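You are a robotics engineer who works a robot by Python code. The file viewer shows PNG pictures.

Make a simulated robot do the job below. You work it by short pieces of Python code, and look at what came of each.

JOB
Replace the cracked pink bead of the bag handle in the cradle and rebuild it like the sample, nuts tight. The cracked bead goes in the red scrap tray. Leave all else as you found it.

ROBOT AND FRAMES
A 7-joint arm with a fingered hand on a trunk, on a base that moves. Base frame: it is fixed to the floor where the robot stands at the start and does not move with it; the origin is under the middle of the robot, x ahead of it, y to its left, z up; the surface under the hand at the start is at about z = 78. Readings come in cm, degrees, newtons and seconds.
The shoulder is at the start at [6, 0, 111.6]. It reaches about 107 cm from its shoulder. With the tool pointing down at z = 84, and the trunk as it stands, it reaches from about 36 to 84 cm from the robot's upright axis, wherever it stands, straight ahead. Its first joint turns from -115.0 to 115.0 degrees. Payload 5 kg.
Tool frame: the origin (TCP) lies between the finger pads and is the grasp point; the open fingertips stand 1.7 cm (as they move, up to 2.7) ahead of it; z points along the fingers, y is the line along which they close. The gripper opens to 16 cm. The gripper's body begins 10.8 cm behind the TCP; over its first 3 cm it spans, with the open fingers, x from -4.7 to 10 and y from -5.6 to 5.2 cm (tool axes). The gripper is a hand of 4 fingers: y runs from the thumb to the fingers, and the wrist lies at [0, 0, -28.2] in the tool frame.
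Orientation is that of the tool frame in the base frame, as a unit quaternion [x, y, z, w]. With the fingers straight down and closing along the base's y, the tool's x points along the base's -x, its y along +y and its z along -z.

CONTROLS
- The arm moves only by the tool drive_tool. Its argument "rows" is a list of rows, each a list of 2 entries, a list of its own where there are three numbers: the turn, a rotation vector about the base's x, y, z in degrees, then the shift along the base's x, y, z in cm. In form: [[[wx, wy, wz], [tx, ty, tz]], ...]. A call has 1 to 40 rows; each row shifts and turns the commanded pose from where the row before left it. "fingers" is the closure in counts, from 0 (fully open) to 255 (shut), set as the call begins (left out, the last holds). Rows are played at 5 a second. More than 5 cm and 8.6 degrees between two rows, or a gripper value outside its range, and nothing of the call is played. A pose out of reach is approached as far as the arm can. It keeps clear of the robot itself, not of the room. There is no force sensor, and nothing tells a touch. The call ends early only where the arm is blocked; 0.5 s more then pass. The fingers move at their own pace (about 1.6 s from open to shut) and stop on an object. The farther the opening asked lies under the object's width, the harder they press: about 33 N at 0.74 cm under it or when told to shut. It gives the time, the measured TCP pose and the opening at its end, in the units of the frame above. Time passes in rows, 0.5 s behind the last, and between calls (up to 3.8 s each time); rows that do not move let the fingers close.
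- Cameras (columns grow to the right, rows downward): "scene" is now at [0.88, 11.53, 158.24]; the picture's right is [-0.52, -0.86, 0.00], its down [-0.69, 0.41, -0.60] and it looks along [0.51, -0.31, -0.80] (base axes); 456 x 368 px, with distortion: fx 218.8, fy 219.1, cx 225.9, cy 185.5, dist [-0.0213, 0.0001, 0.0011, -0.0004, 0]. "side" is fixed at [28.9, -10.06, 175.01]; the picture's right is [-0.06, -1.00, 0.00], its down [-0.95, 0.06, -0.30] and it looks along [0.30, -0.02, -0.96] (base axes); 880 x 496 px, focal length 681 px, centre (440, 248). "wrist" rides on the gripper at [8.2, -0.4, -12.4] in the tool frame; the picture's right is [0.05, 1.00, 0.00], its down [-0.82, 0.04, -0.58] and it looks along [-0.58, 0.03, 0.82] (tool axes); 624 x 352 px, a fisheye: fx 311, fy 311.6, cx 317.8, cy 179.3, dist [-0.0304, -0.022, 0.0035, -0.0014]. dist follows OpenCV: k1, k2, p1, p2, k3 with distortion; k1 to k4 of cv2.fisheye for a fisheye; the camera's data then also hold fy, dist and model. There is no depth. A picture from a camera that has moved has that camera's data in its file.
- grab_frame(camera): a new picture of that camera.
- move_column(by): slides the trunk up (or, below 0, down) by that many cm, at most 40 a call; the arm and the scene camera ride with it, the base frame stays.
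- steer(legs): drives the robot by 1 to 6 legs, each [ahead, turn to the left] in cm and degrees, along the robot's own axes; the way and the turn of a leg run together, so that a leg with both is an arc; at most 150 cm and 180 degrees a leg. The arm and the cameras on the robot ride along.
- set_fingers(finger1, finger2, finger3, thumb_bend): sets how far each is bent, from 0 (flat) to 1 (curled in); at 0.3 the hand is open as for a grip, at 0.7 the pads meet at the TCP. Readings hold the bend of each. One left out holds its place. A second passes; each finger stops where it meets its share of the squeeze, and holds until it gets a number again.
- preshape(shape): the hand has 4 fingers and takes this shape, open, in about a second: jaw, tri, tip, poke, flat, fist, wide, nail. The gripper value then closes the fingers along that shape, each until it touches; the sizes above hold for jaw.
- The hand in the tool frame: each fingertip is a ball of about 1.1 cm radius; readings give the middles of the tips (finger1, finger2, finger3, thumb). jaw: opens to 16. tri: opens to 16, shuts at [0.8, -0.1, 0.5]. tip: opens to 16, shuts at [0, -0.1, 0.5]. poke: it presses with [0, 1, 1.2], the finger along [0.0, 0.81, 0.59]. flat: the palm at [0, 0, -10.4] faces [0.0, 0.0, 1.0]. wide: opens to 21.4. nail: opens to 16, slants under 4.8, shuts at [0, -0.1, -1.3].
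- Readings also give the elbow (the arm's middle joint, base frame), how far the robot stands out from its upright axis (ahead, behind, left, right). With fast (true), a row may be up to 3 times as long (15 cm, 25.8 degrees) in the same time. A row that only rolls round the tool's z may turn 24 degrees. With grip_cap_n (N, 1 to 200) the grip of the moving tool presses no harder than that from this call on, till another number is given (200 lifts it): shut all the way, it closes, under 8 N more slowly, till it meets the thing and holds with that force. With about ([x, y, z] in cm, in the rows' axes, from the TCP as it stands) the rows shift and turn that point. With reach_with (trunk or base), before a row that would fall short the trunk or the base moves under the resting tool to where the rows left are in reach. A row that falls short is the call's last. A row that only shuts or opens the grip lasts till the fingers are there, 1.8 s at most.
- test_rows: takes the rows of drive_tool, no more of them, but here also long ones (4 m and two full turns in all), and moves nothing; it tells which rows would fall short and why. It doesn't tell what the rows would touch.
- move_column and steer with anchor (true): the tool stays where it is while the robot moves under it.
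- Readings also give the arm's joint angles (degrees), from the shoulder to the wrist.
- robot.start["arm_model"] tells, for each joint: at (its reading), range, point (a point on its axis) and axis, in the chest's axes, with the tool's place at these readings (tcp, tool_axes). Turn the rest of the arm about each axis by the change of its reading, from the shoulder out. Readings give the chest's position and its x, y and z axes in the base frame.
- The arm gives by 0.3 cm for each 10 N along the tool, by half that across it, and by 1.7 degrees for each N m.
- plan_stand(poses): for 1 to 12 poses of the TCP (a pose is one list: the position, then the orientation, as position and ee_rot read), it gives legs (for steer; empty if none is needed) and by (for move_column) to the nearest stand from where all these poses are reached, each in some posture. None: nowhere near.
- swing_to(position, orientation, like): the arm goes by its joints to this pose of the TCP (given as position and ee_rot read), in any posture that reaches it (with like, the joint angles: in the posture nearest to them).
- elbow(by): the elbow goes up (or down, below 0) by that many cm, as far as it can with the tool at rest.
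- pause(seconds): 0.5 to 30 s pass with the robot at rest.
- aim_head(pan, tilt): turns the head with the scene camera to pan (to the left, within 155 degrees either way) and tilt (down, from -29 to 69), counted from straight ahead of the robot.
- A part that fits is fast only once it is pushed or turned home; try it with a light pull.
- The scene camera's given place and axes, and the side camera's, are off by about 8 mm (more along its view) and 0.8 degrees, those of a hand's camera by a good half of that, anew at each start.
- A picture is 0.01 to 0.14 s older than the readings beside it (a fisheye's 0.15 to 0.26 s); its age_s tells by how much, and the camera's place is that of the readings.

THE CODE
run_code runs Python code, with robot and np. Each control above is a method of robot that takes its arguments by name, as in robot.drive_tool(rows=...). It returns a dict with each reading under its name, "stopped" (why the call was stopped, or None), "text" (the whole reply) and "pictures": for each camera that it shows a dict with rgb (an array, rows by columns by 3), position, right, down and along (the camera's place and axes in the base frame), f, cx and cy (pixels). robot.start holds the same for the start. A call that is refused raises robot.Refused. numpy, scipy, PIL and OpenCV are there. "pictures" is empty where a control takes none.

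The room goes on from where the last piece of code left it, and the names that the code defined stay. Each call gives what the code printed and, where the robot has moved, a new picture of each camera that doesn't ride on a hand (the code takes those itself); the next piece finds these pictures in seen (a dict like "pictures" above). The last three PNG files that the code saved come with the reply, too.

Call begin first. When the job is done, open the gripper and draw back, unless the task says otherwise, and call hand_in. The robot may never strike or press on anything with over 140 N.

Request:
begin()

```text
The code runs in /workdir/runs/start0.
t: 0.0
position: [51.15, 4.4, 118.62]
ee_rot: [0.0, 1.0, 0.0, -0.001]
gripper_width: 16.0
shape: jaw
bend: [0.3, 0.3, 0.3, 0.3]
fingertips: [[3.01, 8.99, 0.69], [0.05, 9.02, 0.71], [-3.02, 8.98, 0.74], [0.03, -9.2, 0.43]]
joint angles: [9.4, 3.1, 15.7, 97.4, -29.7, 95.4, -112.4]
elbow: [11.88, 0.03, 150.11]
trunk travel left (down, up): [-72.5, 26.5]
robot x, y, heading: [-0.0, 0.09, -0.3]
stands out: [57.1, 30.2, 34.5, 34.5]
chest position: [0.01, -0.02, 111.56]
chest axes: [[1.0, 0.0, 0.0], [0.0, 1.0, -0.0001], [0.0, 0.0001, 1.0]]
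head pan, tilt: [-31.1, 53.1]
at 0 s; pictures: scene, side
```

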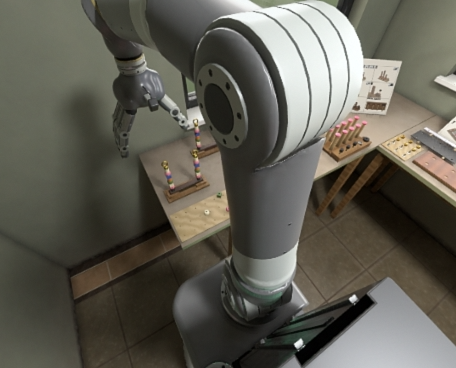

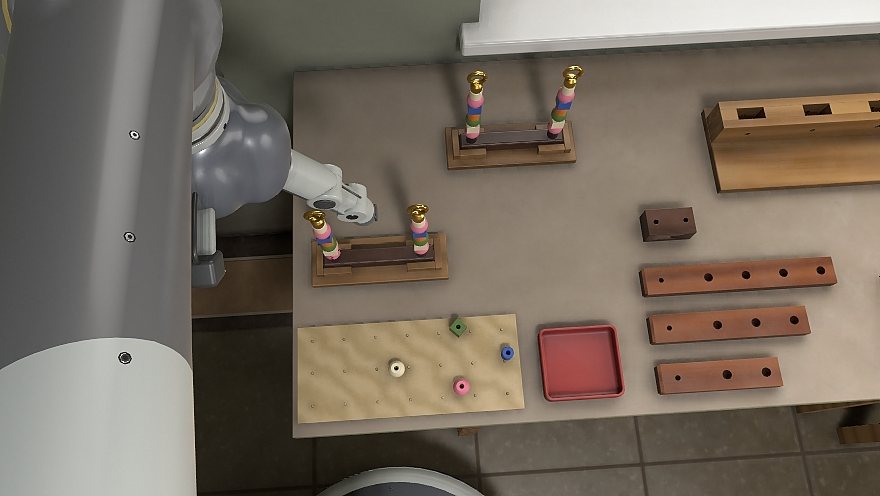

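```python
from PIL import Image
import cv2, json
print({k:v for k,v in robot.start.items() if k not in('pictures','text')})
def save(p,name,box=None,s=1):
    im=Image.fromarray(p['rgb'] if isinstance(p,dict) else p)
    if box: im=im.crop(box)
    if s!=1: im=im.resize((int(im.width*s),int(im.height*s)),Image.BICUBIC)
    im.save(name)
sd=robot.start['pictures']['side']
print({k:v for k,v in sd.items() if k!='rgb'})
save(sd,'a.png',(280,40,640,300),3.5)
save(sd,'b.png',(280,280,660,450),3.5)
w=robot.grab_frame(camera='wrist')
print(w['text']); print(w['pictures'].keys())
print({k:v for k,v in w['pictures']['wrist'].items() if k!='rgb'})
save(w['pictures']['wrist'],'c.png',None,2)
```

```text
{'stopped': None, 't': 0.0, 'position': [51.15, 4.4, 118.62], 'ee_rot': [0.0, 1.0, 0.0, -0.001], 'gripper_width': 16.0, 'shape': 'jaw', 'bend': [0.3, 0.3, 0.3, 0.3], 'fingertips': [[3.01, 8.99, 0.69], [0.05, 9.02, 0.71], [-3.02, 8.98, 0.74], [0.03, -9.2, 0.43]], 'joint angles': [9.4, 3.1, 15.7, 97.4, -29.7, 95.4, -112.4], 'elbow': [11.88, 0.03, 150.11], 'trunk travel left (down, up)': [-72.5, 26.5], 'robot x, y, heading': [-0.0, 0.09, -0.3], 'stands out': [57.1, 30.2, 34.5, 34.5], 'chest position': [0.01, -0.02, 111.56], 'chest axes': [[1.0, 0.0, 0.0], [0.0, 1.0, -0.0001], [0.0, 0.0001, 1.0]], 'head pan, tilt': [-31.1, 53.1], 'arm_model': {'at': [9.42, 3.07, 15.66, 97.36, -29.65, 95.44, -112.44], 'range': [[-112.0, 112.0], [-18.0, 155.0], [-147.0, 147.0], [2.0, 147.0], [-164.0, 164.0], [-164.0, 164.0], [-172.0, 172.0]], 'point': [[6.0, -0.01, -9.99], [6.0, -0.01, 0.01], [6.61, -0.11, 11.6], [11.96, 0.08, 38.44], [24.97, 1.48, 40.07], [51.11, 4.39, 35.29], [51.11, 4.39, 28.29]], 'axis': [[0.0, 0.0001, -1.0], [0.1637, 0.9865, 0.0001], [0.0527, -0.0088, 0.9986], [-0.1083, 0.994, 0.0145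], [0.9778, 0.1092, -0.179], [0.3306, 0.8004, -0.5001], [0.0001, 0.0, -1.0]], 'slides': [False, False, False, False, False, False, False], 'tcp': [51.11, 4.39, 7.12], 'tool_axes': [[-1.0, 0.0, -0.0001], [0.0, 1.0, 0.0], [0.0001, 0.0, -1.0]]}}
{'position': array([ 28.9 , -10.06, 175.01]), 'right': array([-0.0586, -0.9983,  0.    ]), 'down': array([-0.9535,  0.056 , -0.296 ]), 'along': array([ 0.2955, -0.0174, -0.9552]), 'f': 681.4, 'cx': 440.0, 'cy': 248.0, 'age_s': 0.02}
taken
dict_keys(['wrist'])
{'position': array([ 42.96,   3.96, 130.96]), 'right': array([-0.0511,  0.9987,  0.0012]), 'down': array([0.8155, 0.041 , 0.5773]), 'along': array([ 0.5766,  0.0305, -0.8165]), 'f': 311.0, 'cx': 317.8, 'cy': 179.3, 'fy': 311.6, 'dist': array([-0.0304, -0.022 ,  0.0035, -0.0014]), 'model': 'fisheye', 'age_s': 0.214}
at 0 s; pictures: a.png, b.png, c.png
```

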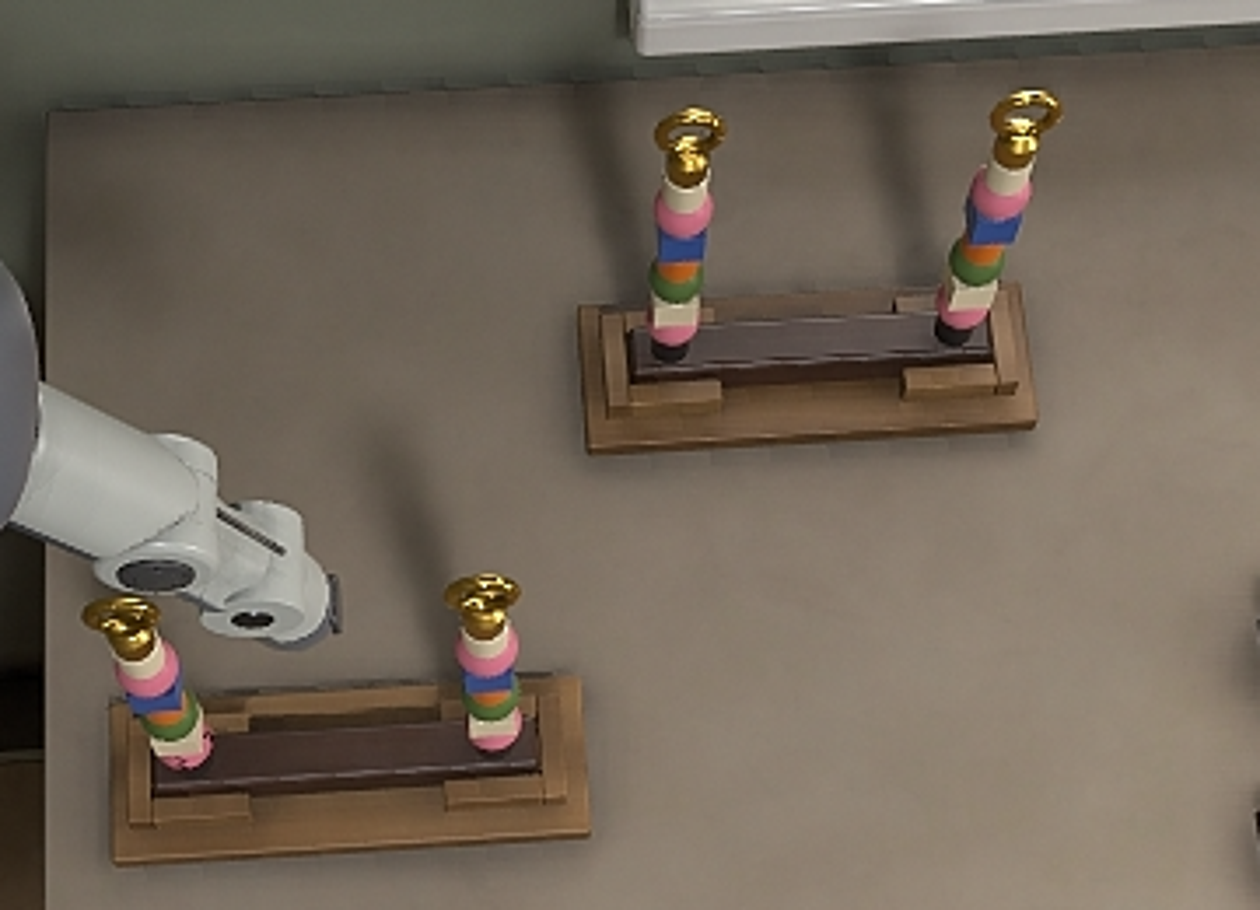

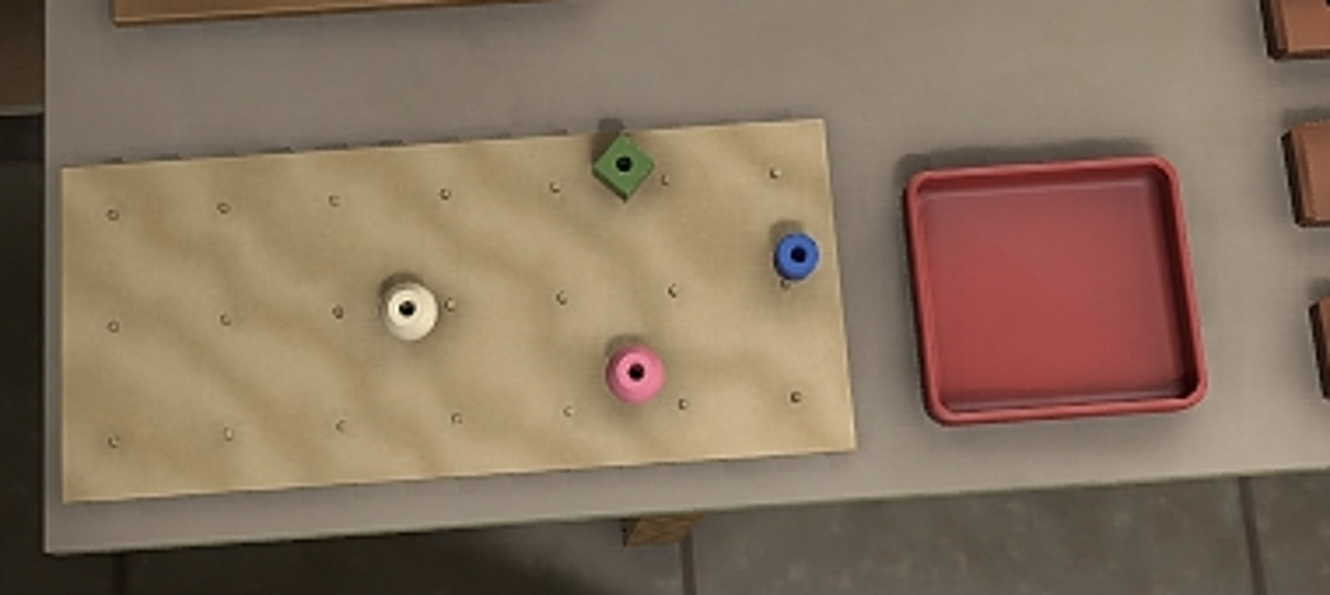

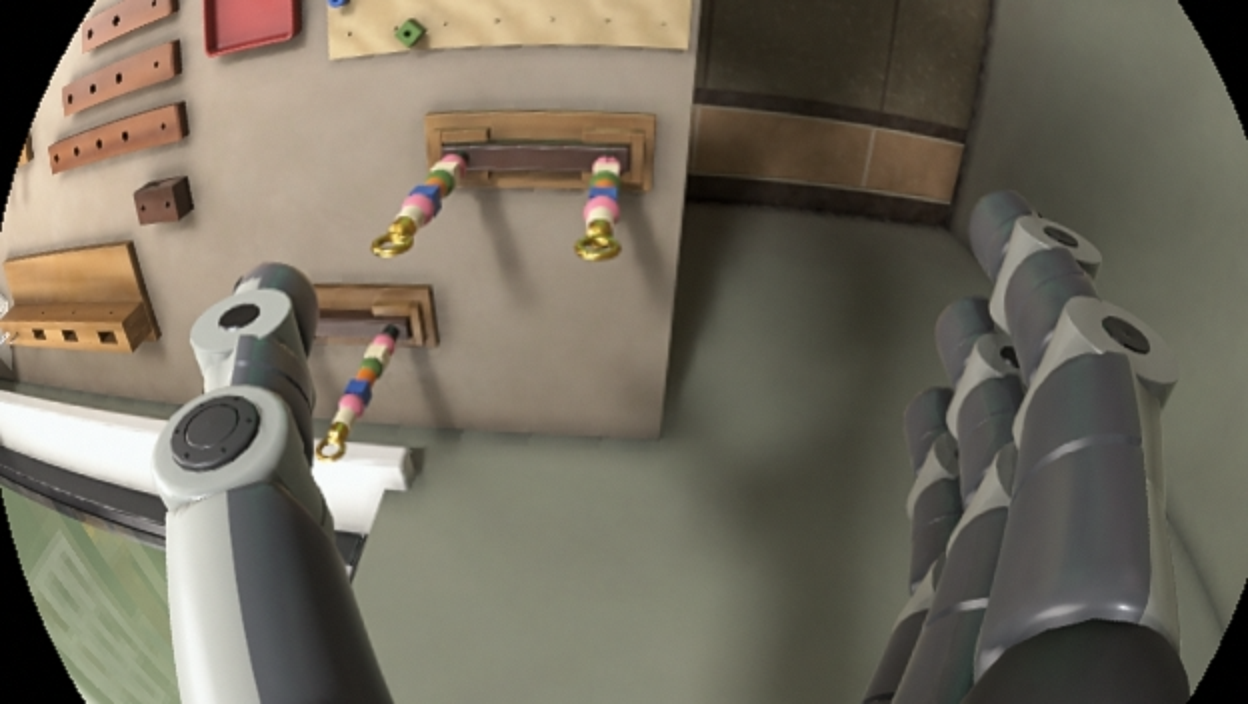

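```python
from scipy.spatial.transform import Rotation as R
np.set_printoptions(precision=2,suppress=True,linewidth=150)
def ray(p,u,v):
    fx=p['f']; fy=p.get('fy',fx)
    x=(u-p['cx'])/fx; y=(v-p['cy'])/fy
    if p.get('model')=='fisheye':
        k=p['dist']; td=np.hypot(x,y); t=td
        for _ in range(20):
            t=td/(1+k[0]*t**2+k[1]*t**4+k[2]*t**6+k[3]*t**8)
        s=np.sin(t)/max(td,1e-9); d=np.array([x*s,y*s,np.cos(t)])
    elif 'dist' in p:
        K=np.array([[fx,0,p['cx']],[0,fy,p['cy']],[0,0,1.]])
        q=cv2.undistortPoints(np.array([[[u,v]]],float),K,np.array(p['dist'],float))[0,0]; d=np.array([q[0],q[1],1])
    else: d=np.array([x,y,1.])
    d=d[0]*np.array(p['right'])+d[1]*np.array(p['down'])+d[2]*np.array(p['along'])
    return np.array(p['position'],float),d/np.linalg.norm(d)
def proj(p,X):
    d=np.array(X,float)-p['position']; c=np.array([d@p['right'],d@p['down'],d@p['along']])
    fx=p['f']; fy=p.get('fy',fx)
    if p.get('model')=='fisheye':
        k=p['dist']; r=np.hypot(c[0],c[1]); t=np.arctan2(r,c[2]); td=t*(1+k[0]*t**2+k[1]*t**4+k[2]*t**6+k[3]*t**8)
        x,y=c[0]/max(r,1e-9)*td,c[1]/max(r,1e-9)*td
    else:
        x,y=c[0]/c[2],c[1]/c[2]
        if 'dist' in p:
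            k=p['dist']; r2=x*x+y*y; g=1+k[0]*r2+k[1]*r2*r2+k[4]*r2**3
            x,y=x*g+2*k[2]*x*y+k[3]*(r2+2*x*x), y*g+k[2]*(r2+2*y*y)+2*k[3]*x*y
    return np.array([p['cx']+fx*x,p['cy']+fy*y])
def onz(p,u,v,z):
    o,d=ray(p,u,v); return o+d*(z-o[2])/d[2]
def tri(*obs):
    A=np.zeros((3,3));b=np.zeros(3);rs=[ray(*o) for o in obs]
    for o,d in rs:
        M=np.eye(3)-np.outer(d,d);A+=M;b+=M@o
    X=np.linalg.solve(A,b)
    return X,[round(float(np.linalg.norm(np.cross(X-o,d))),2) for o,d in rs]
w0=w['pictures']['wrist']
print('ringL',tri((sd,280+121/3.5,40+613/3.5),(w0,598/2,246/2)))
print('ringR',tri((sd,280+483/3.5,40+592/3.5),(w0,392/2,243/2)))
print('crack',tri((sd,280+186/3.5,40+748/3.5),(w0,606/2,167/2)))
print('pinkR',tri((sd,280+495/3.5,40+728/3.5),(w0,452/2,166/2)))
print('green',tri((sd,280+623/3.5,280+164/3.5),(w0,409/2,34/2)))
print('sample ring',tri((sd,280+689/3.5,40+131/3.5),(w0,331/2,448/2)))
print('table corner',tri((sd,280+48/3.5,40+110/3.5),(w0,660/2,436/2)))
for n,(u,v) in dict(pink=(636,373),white=(407,310),blue=(797,255),tray=(1055,290)).items(): print(n,onz(sd,280+u/3.5,280+v/3.5,80))
for u,v in [(62,168),(822,120),(856,448),(64,500),(46,550)]: print(onz(sd,280+u/3.5,280+v/3.5,78))
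for u,v in [(110,705),(580,678),(590,833),(114,862)]: print(onz(sd,280+u/3.5,40+v/3.5,78.5))
```

```text
ringL (array([ 56.4 ,   2.71, 101.89]), [0.12, 0.12])
ringR (array([ 57.04,  -9.1 , 100.42]), [0.17, 0.17])
crack (array([56.11,  2.59, 88.47]), [0.38, 0.38])
pinkR (array([56.71, -9.14, 86.77]), [0.35, 0.35])
green (array([ 46.54, -13.69,  82.  ]), [0.39, 0.39])
sample ring (array([ 73.81, -17.29, 100.49]), [0.0, 0.0])
table corner (array([87.52,  9.06, 82.08]), [0.19, 0.19])
pink [ 38.23 -13.6   80.  ]
white [41.21 -4.73 80.  ]
blue [ 42.47 -20.31  80.  ]
tray [ 40.49 -30.4   80.  ]
[48.09  9.31 78.  ]
[ 48.25 -22.05  78.  ]
[ 34.99 -22.19  78.  ]
[34.83  9.19 78.  ]
[32.96  9.89 78.  ]
[60.9   7.21 78.5 ]
[ 60.93 -12.8   78.5 ]
[ 54.1 -12.8  78.5]
[54.01  7.06 78.5 ]
at 0 s; pictures: none, as the robot has not moved
```

```python
S={'r':robot.start}
def cur():
    r=S['r']; return np.array(r['position'],float),R.from_quat(r['ee_rot'])
def upd(r):
    if 'position' in r: S['r']=r
    if r.get('stopped'): print('STOPPED:',r['stopped'])
    return r
def mkrows(p0,R0,p1,R1,step=3.0,ang=7.0,nmin=1):
    dv=(R1*R0.inv()).as_rotvec(degrees=True); dp=np.array(p1,float)-p0
    n=int(max(nmin,np.ceil(np.linalg.norm(dp)/step),np.ceil(np.linalg.norm(dv)/ang)))
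    return [[list(map(float,dv/n)),list(map(float,dp/n))] for _ in range(n)]
def drive(rows,**k):
    r=None
    for i in range(0,len(rows),40):
        r=upd(robot.drive_tool(rows=rows[i:i+40],**k))
        if r.get('stopped'): break
    return r
def goto(p=None,Rt=None,step=3.0,ang=7.0,**k):
    p0,R0=cur()
    if p is None:p=p0
    if Rt is None:Rt=R0
    return drive(mkrows(p0,R0,p,Rt,step,ang),**k)
def st():
    r=S['r']; print('t',r['t'],'pos',r['position'],'rot',r['ee_rot'],'w',r['gripper_width'],'J',r['joint angles'],'elb',r['elbow'])
def wr():
    g=robot.grab_frame(camera='wrist'); p=g['pictures']['wrist']; p['tcp']=cur(); return p
def cam(n):
    return robot.grab_frame(camera=n)['pictures'][n]
Rdown=R.from_quat([0,1,0,0])
V=[]
for p in [(51,-12,118.6),(40,-12,118.6),(40,4,118.6)]:
    r=goto(p,Rdown); st(); upd(robot.pause(seconds=0.5)); V.append(wr())
print(r['text'])
for i in range(3): save(V[i],f'v{i}.png',None,2)
```

```text
t 1.8 pos [50.91, -12.02, 118.75] rot [0.0, 1.0, 0.001, -0.001] w 16.0 J [20.2, 4.7, 5.5, 95.2, -29.4, 96.1, -133.7] elb [12.95, -2.04, 150.01]
t 3.7 pos [40.13, -12.07, 118.49] rot [0.0, 1.0, 0.0, 0.003] w 16.0 J [22.2, -10.7, 2.1, 111.8, -27.7, 93.9, -138.4] elb [2.88, 1.35, 150.43]
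t 5.8 pos [39.96, 4.17, 118.66] rot [0.001, 1.0, -0.002, -0.001] w 16.0 J [14.9, -14.3, 18.1, 114.0, -24.5, 95.4, -116.8] elb [0.71, 2.68, 149.77]
t: 5.8
position: [39.96, 4.17, 118.66]
ee_rot: [0.001, 1.0, -0.002, -0.001]
gripper_width: 16.0
shape: jaw
bend: [0.3, 0.3, 0.3, 0.3]
fingertips: [[3.08, 8.96, 0.62], [-0.02, 9.04, 0.61], [-3.02, 9.0, 0.62], [0.03, -9.2, 0.43]]
joint angles: [14.9, -14.3, 18.1, 114.0, -24.5, 95.4, -116.8]
elbow: [0.71, 2.68, 149.77]
joints allow a turn about the tool's z of: [290.0, -60.0]
trunk travel left (down, up): [-72.5, 26.5]
robot x, y, heading: [-0.0, 0.09, -0.3]
stands out: [46.2, 30.2, 34.5, 34.5]
chest position: [0.02, -0.04, 111.59]
chest axes: [[1.0, 0.0, -0.0001], [0.0, 1.0, 0.0001], [0.0001, -0.0001, 1.0]]
head pan, tilt: [-31.1, 53.1]
at 6 s; pictures: scene, side, v0.png, v1.png, v2.png
```

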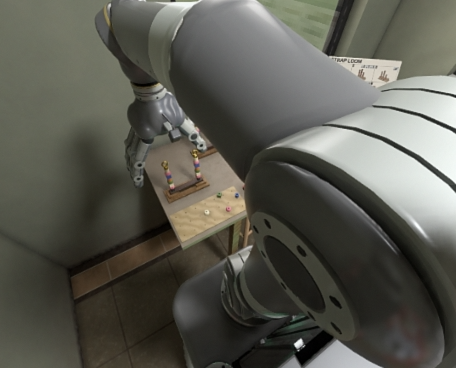

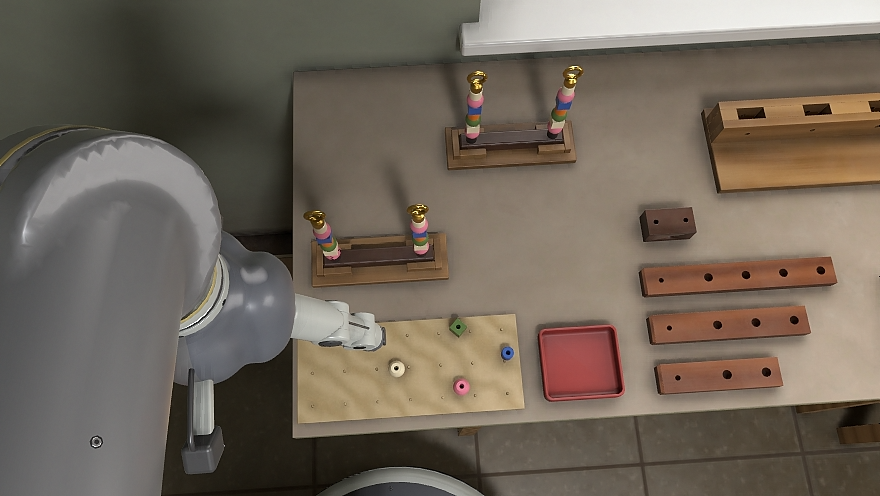

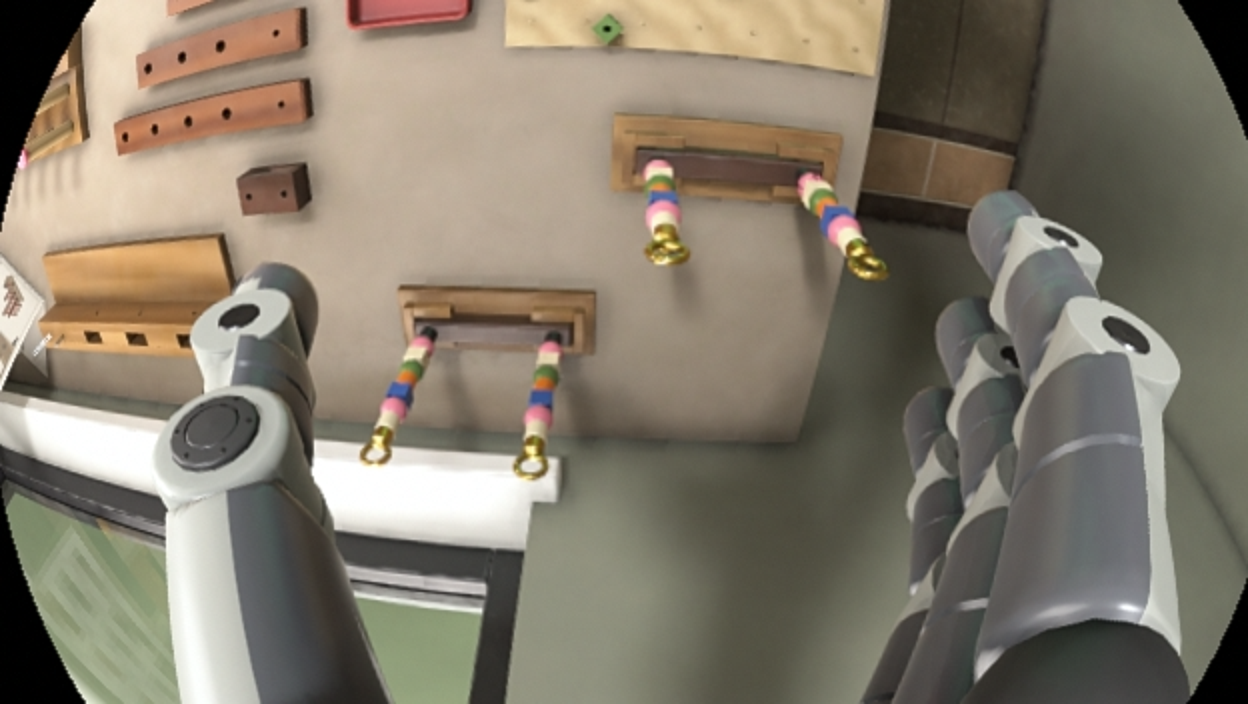

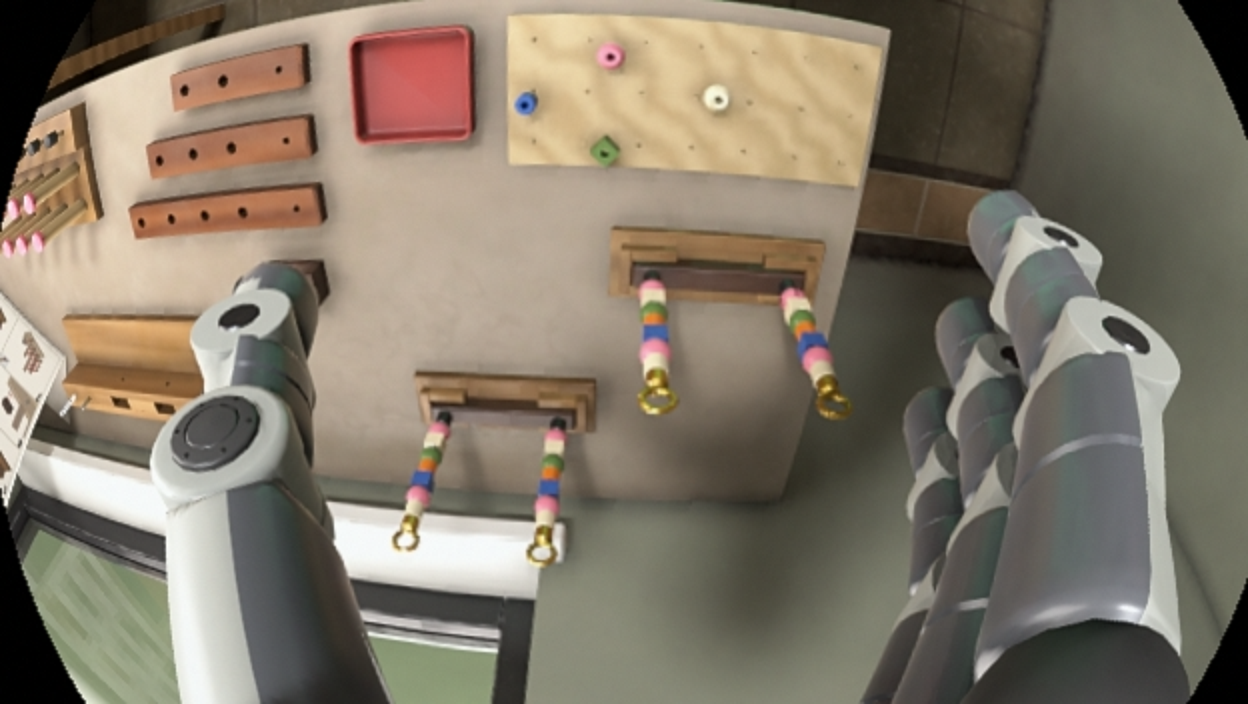

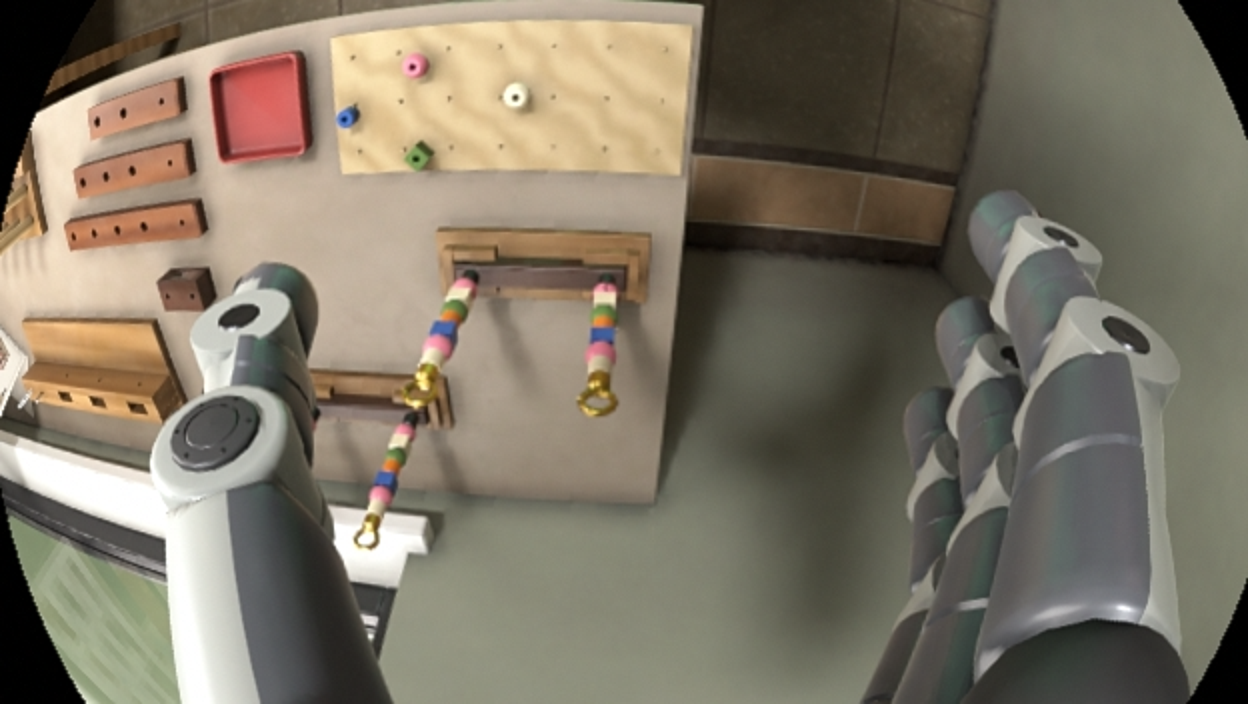

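```python
W4=[w0]+V
def T4(pts):
    return tri(*[(W4[i],q[0]/2,q[1]/2) for i,q in enumerate(pts) if q])
print('ringL',T4([(598,246),(869,267),(833,404),(597,401)]))
print('ringR',T4([(392,243),(666,251),(657,399),(418,393)]))
print('crack',T4([(606,167),(812,184),(793,298),(605,290)]))
print('green hole',T4([(409,34),(607,29),(604,153),(416,158)]))
print('pink hole',T4([None,None,(610,57),(414,66)]))
print('white hole',T4([None,None,(718,99),(515,97)]))
print('mat corner',T4([(329,58),(506,45),(509,164),(342,174)]))
print('mat corner2',T4([(687,49),(872,73),(855,186),(682,176)]))
print('table corner',T4([(660,436),(797,441),(781,501),(654,503)]))
print('cradle corner',T4([(654,115),(842,134),(824,241),(650,234)]))
print('cradle corner',T4([(427,113),(614,114),(611,228),(438,228)]))
print('sample ring',T4([(331,448),(531,466),(541,552),(367,538)]))
print(robot.start['text'][:200])
```

```text
ringL (array([58.05,  2.6 , 98.64]), [0.03, 0.02, 0.12, 0.12])
ringR (array([58.01, -9.85, 98.77]), [0.05, 0.09, 0.13, 0.15])
crack (array([57.74,  2.53, 84.38]), [0.09, 0.05, 0.07, 0.08])
green hole (array([ 47.04, -14.47,  80.45]), [0.07, 0.07, 0.09, 0.11])
pink hole (array([ 38.75, -14.25,  80.43]), [0.05, 0.05])
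white hole (array([41.68, -5.46, 80.94]), [0.11, 0.11])
mat corner (array([ 48.54, -22.73,  79.36]), [0.09, 0.1, 0.07, 0.14])
mat corner2 (array([48.7 ,  8.56, 78.49]), [0.01, 0.3, 0.09, 0.37])
table corner (array([90.59,  9.2 , 78.67]), [0.09, 0.07, 0.08, 0.13])
cradle corner (array([54.47,  6.24, 79.11]), [0.15, 0.05, 0.17, 0.09])
cradle corner (array([ 54.65, -13.65,  78.65]), [0.06, 0.05, 0.02, 0.06])
sample ring (array([ 75.63, -18.45,  98.76]), [0.08, 0.09, 0.1, 0.08])
t: 0.0
position: [51.15, 4.4, 118.62]
ee_rot: [0.0, 1.0, 0.0, -0.001]
gripper_width: 16.0
shape: jaw
bend: [0.3, 0.3, 0.3, 0.3]
fingertips: [[3.01, 8.99, 0.69], [0.05, 9.02, 0.71], [-3.02, 8.98, 0.74]
at 6 s; pictures: none, as the robot has not moved
```

```python
print(onz(w0,950/2,228/2,0))
def Rt(tilt=0,yaw=0):
    # tilt: fingers lean toward +x ; yaw about base z
    return R.from_euler('z',yaw,degrees=True)*R.from_euler('y',-tilt,degrees=True)*Rdown
print(Rt(35).as_matrix())
r=upd(robot.preshape(shape='tip')); print(r['fingertips'],r['bend'],r['gripper_width'])
p0,R0=cur()
print(robot.test_rows(rows=mkrows(p0,R0,(52,-3,108),Rt(35))+mkrows(np.array([52,-3,108.]),Rt(35),(52,-3,96),Rt(35)))['text'])
r=goto((52,-3,110),Rt(35)); st()
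upd(robot.pause(seconds=0.5)); a=wr(); save(a,'a.png',None,2)
```

```text
[91.7  85.19  0.  ]
[[-0.82  0.    0.57]
 [ 0.    1.    0.  ]
 [-0.57  0.   -0.82]]
[[2.97, 12.09, -1.22], [-0.02, 9.04, 0.61], [-3.02, 12.12, -1.19], [-0.06, -9.28, 0.44]] [0.05, 0.3, 0.05, 0.26] 16.0
every row is in reach
fingertips at the last pose, as now bent (base frame): [[48.9, 9.0, 95.2], [52.4, 5.9, 95.4], [53.8, 9.0, 98.6], [52.2, -12.4, 95.6]]
t 8.9 pos [52.03, -3.12, 109.91] rot [0.0, 0.954, 0.0, 0.299] w 16.0 J [13.4, -14.2, 6.7, 135.4, 5.5, 28.3, -113.5] elb [0.44, 1.72, 149.96]
at 9 s; pictures: scene, side, a.png
```

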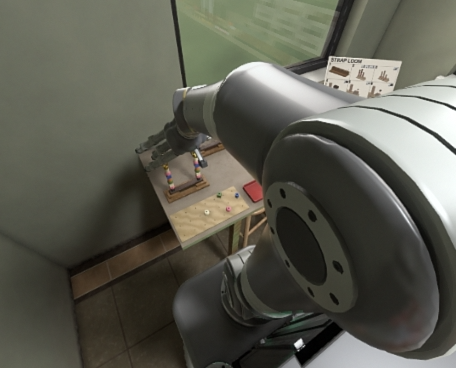

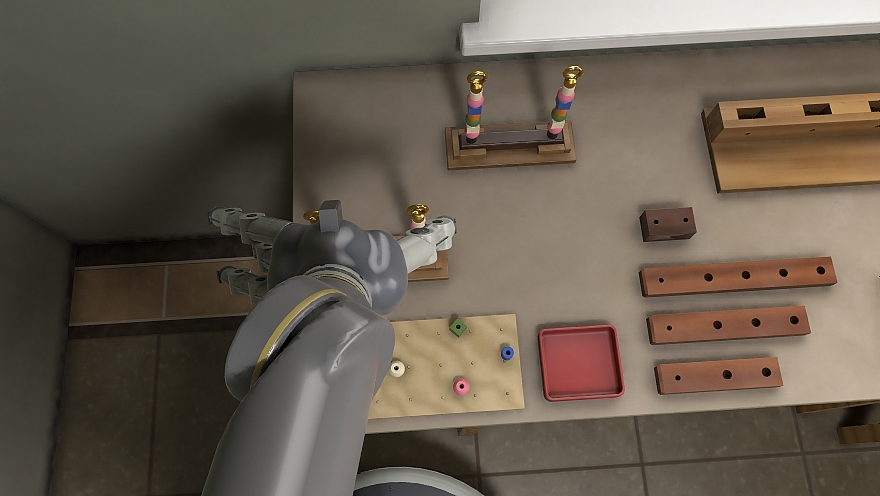

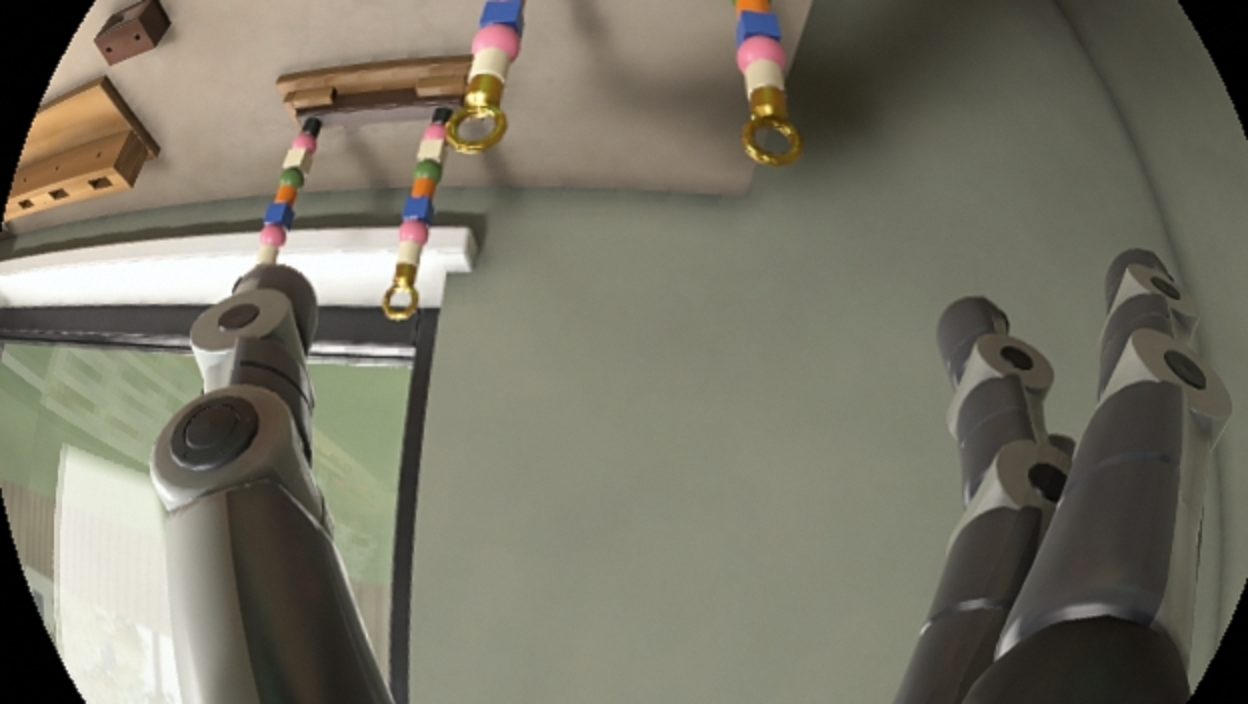

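```python
def look(name=None,box=None,s=2,flip=False):
    upd(robot.pause(seconds=0.5)); a=wr()
    if name:
        im=Image.fromarray(a['rgb'])
        if box: im=im.crop(box)
        im=im.resize((int(im.width*s),int(im.height*s)),Image.BICUBIC)
        if flip: im=im.rotate(180)
        im.save(name)
    return a
r=goto((52,-3,98),Rt(35)); st(); A1=look('a.png')
r=goto((52,-3,90),Rt(35)); st(); A2=look('b.png')
r=goto((52,2.6,90),Rt(35)); st(); A3=look('c.png')
```

```text
t 11.2 pos [52.04, -2.87, 97.98] rot [-0.001, 0.954, 0.0, 0.299] w 16.0 J [-5.2, -0.7, -10.7, 144.1, 55.8, 4.3, -152.6] elb [9.4, -0.4, 150.6]
t 16.4 pos [51.99, -3.04, 90.07] rot [-0.002, 0.954, 0.001, 0.3] w 16.0 J [69.4, 30.1, 67.9, 146.6, 59.4, -29.3, -152.0] elb [16.71, -18.32, 144.39]
t 17.9 pos [51.91, 2.43, 89.8] rot [0.004, 0.954, 0.0, 0.3] w 16.0 J [57.9, 30.2, 67.4, 146.7, 66.3, -36.5, -144.7] elb [20.3, -15.64, 144.4]
at 18 s; pictures: scene, side, a.png, b.png, c.png
```

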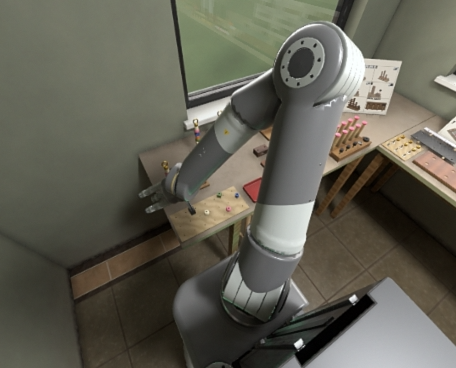

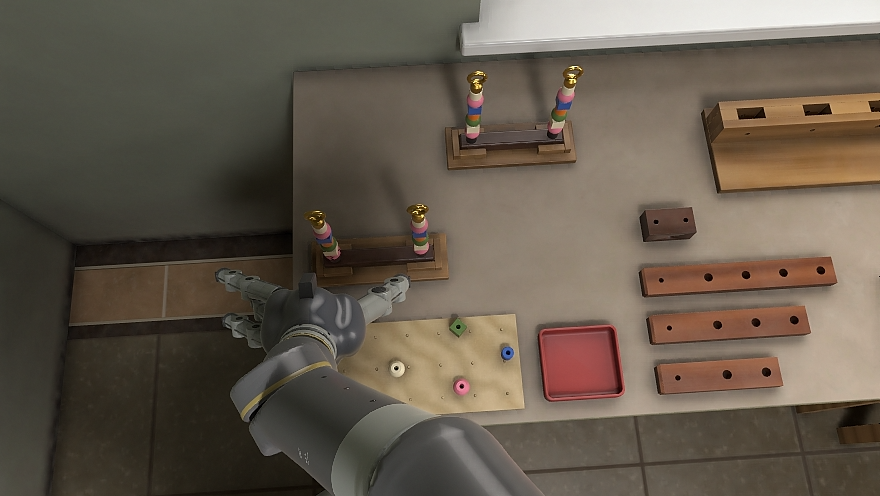

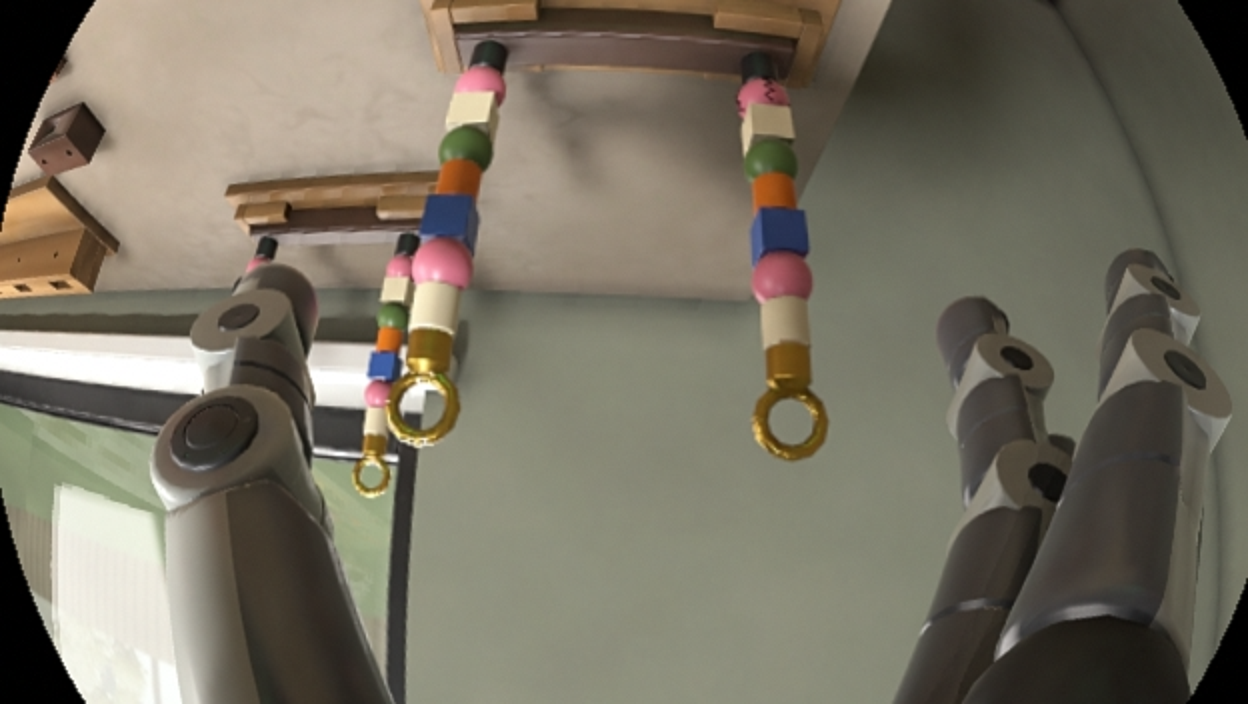

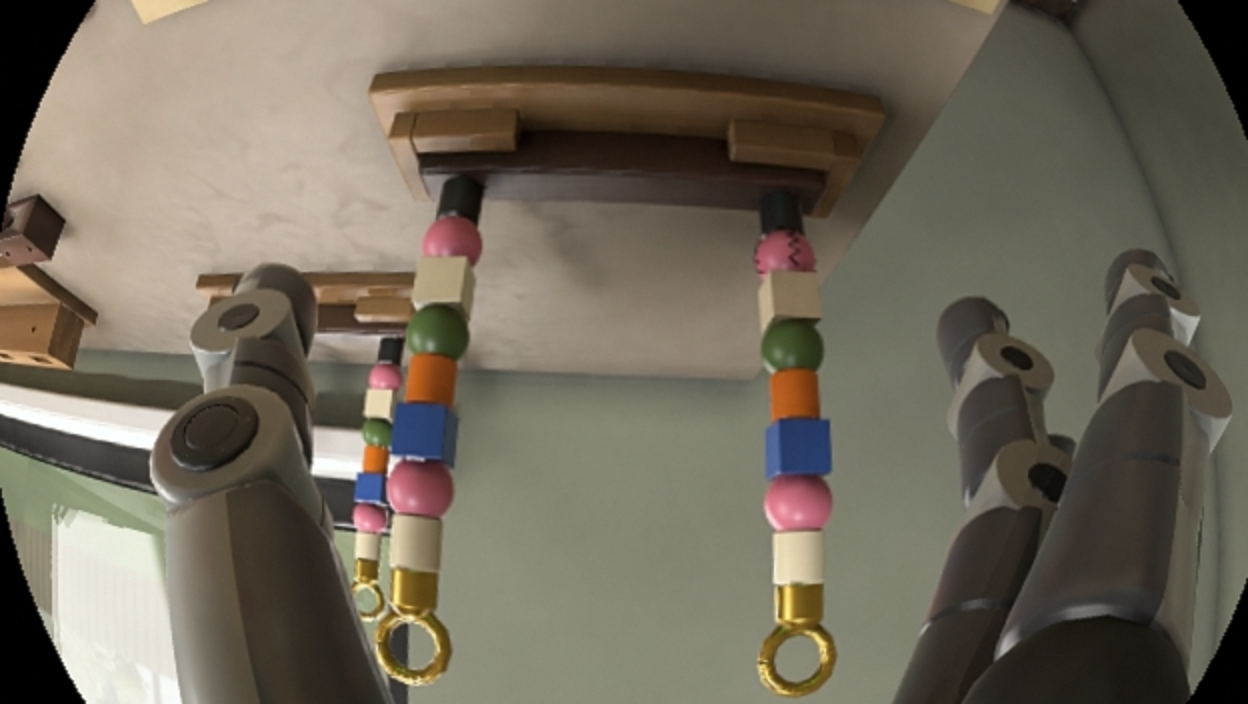

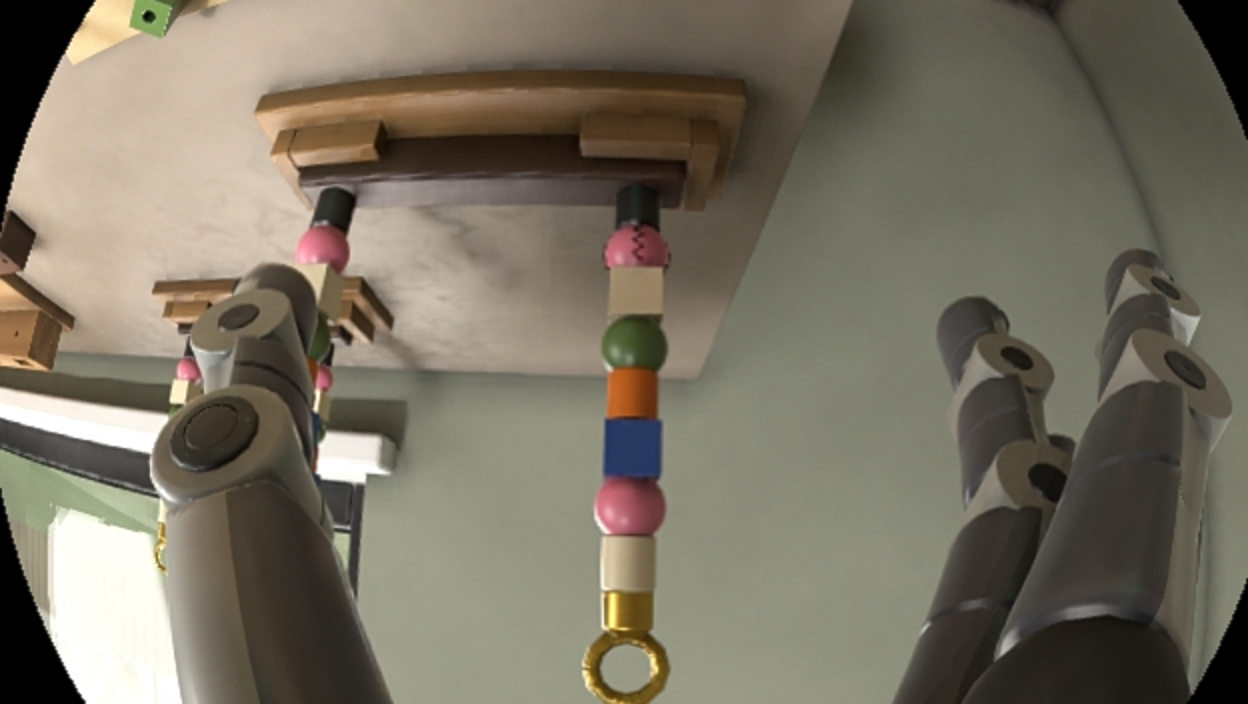

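```python
s1=seen['side']
box=(290,195,460,295)
im=np.vstack([sd['rgb'][box[1]:box[3],box[0]:box[2]],s1['rgb'][box[1]:box[3],box[0]:box[2]]])
save(im,'a.png',None,6)
def T(*o): 
    return tri(*[(p,u/2,v/2) for p,u,v in o])
print('ring',T((A1,790,423),(A2,797,659),(A3,625,667),(a,772,140)))
print('pink top',T((A1,783,278),(A2,798,503),(A3,630,508),(a,761,56)))
print('green',T((A1,771,160),(A2,792,349),(A3,634,346)))
print('crack',T((A1,763,99),(A2,785,256),(A3,636,253)))
print('ringR',T((A1,422,407),(A2,413,647),(a,476,128)))
print('pinkR',T((A1,442,265),(A2,421,489),(a,495,44)))
print('greenR',T((A1,465,149),(A2,437,333)))
print('pinkR',T((A1,479,89),(A2,452,242),(A3,322,250)))
```

```text
ring (array([57.78,  2.59, 98.32]), [0.08, 0.02, 0.14, 0.11])
pink top (array([57.54,  2.55, 93.14]), [0.04, 0.07, 0.19, 0.1])
green (array([57.62,  2.59, 87.75]), [0.12, 0.09, 0.13])
crack (array([57.79,  2.61, 84.04]), [0.09, 0.03, 0.11])
ringR (array([57.69, -9.77, 98.4 ]), [0.02, 0.09, 0.09])
pinkR (array([57.48, -9.78, 93.19]), [0.01, 0.13, 0.13])
greenR (array([57.54, -9.79, 87.8 ]), [0.04, 0.04])
pinkR (array([57.98, -9.94, 83.95]), [0.08, 0.03, 0.06])
at 18 s; pictures: a.png
```

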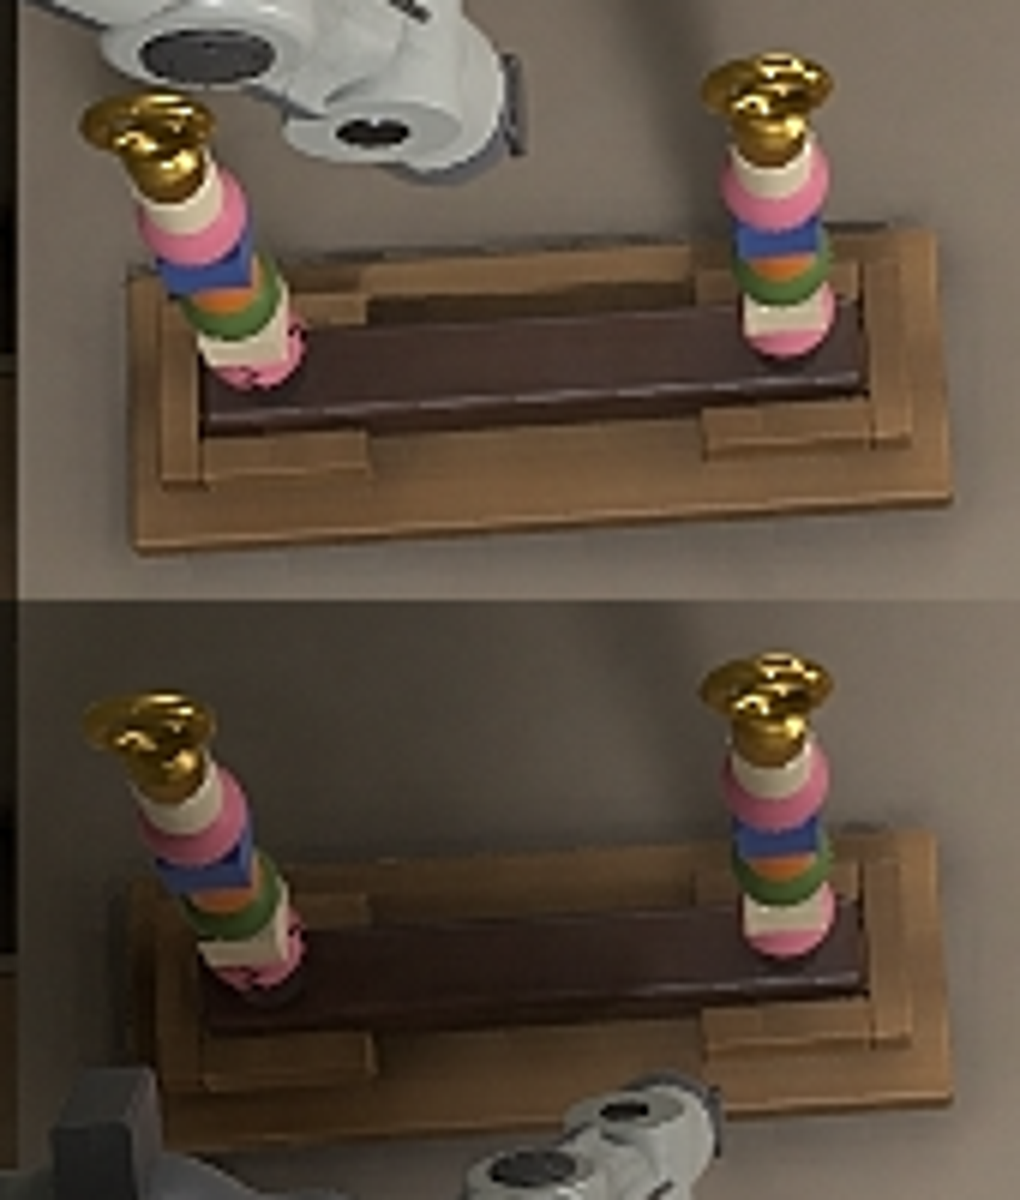

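```python
for q in [w0]+V+[a,A1,A2,A3]:
    if 'tcp' in q:
        p,Rr=q['tcp']; print(Rr.inv().apply(q['position']-p), Rr.inv().apply(q['along'])*100,Rr.inv().apply(q['right'])*100)
upd(robot.aim_head(pan=150,tilt=55)); save(cam('scene'),'a.png',None,2)
upd(robot.aim_head(pan=-150,tilt=55)); save(cam('scene'),'b.png',None,2)
upd(robot.aim_head(pan=-10,tilt=50));
```

```text
[  8.13  -0.52 -12.17] [-57.85   3.08  81.5 ] [ 5.43 99.86  0.08]
[  8.15  -0.45 -12.22] [-57.58   2.92  81.71] [ 5.21 99.87  0.1 ]
[  8.12  -0.37 -12.23] [-57.8    3.04  81.55] [ 5.22 99.87 -0.03]
[  8.3   -0.42 -12.4 ] [-57.62   3.16  81.68] [ 5.33 99.86 -0.11]
[  8.23  -0.48 -12.34] [-57.7    2.99  81.62] [ 5.12 99.87 -0.05]
[  8.31  -0.48 -12.28] [-57.74   3.05  81.58] [ 5.12 99.87 -0.11]
[  8.22  -0.25 -12.37] [-57.81   2.92  81.54] [ 5.14 99.87  0.07]
at 29 s; pictures: scene, side, a.png, b.png
```

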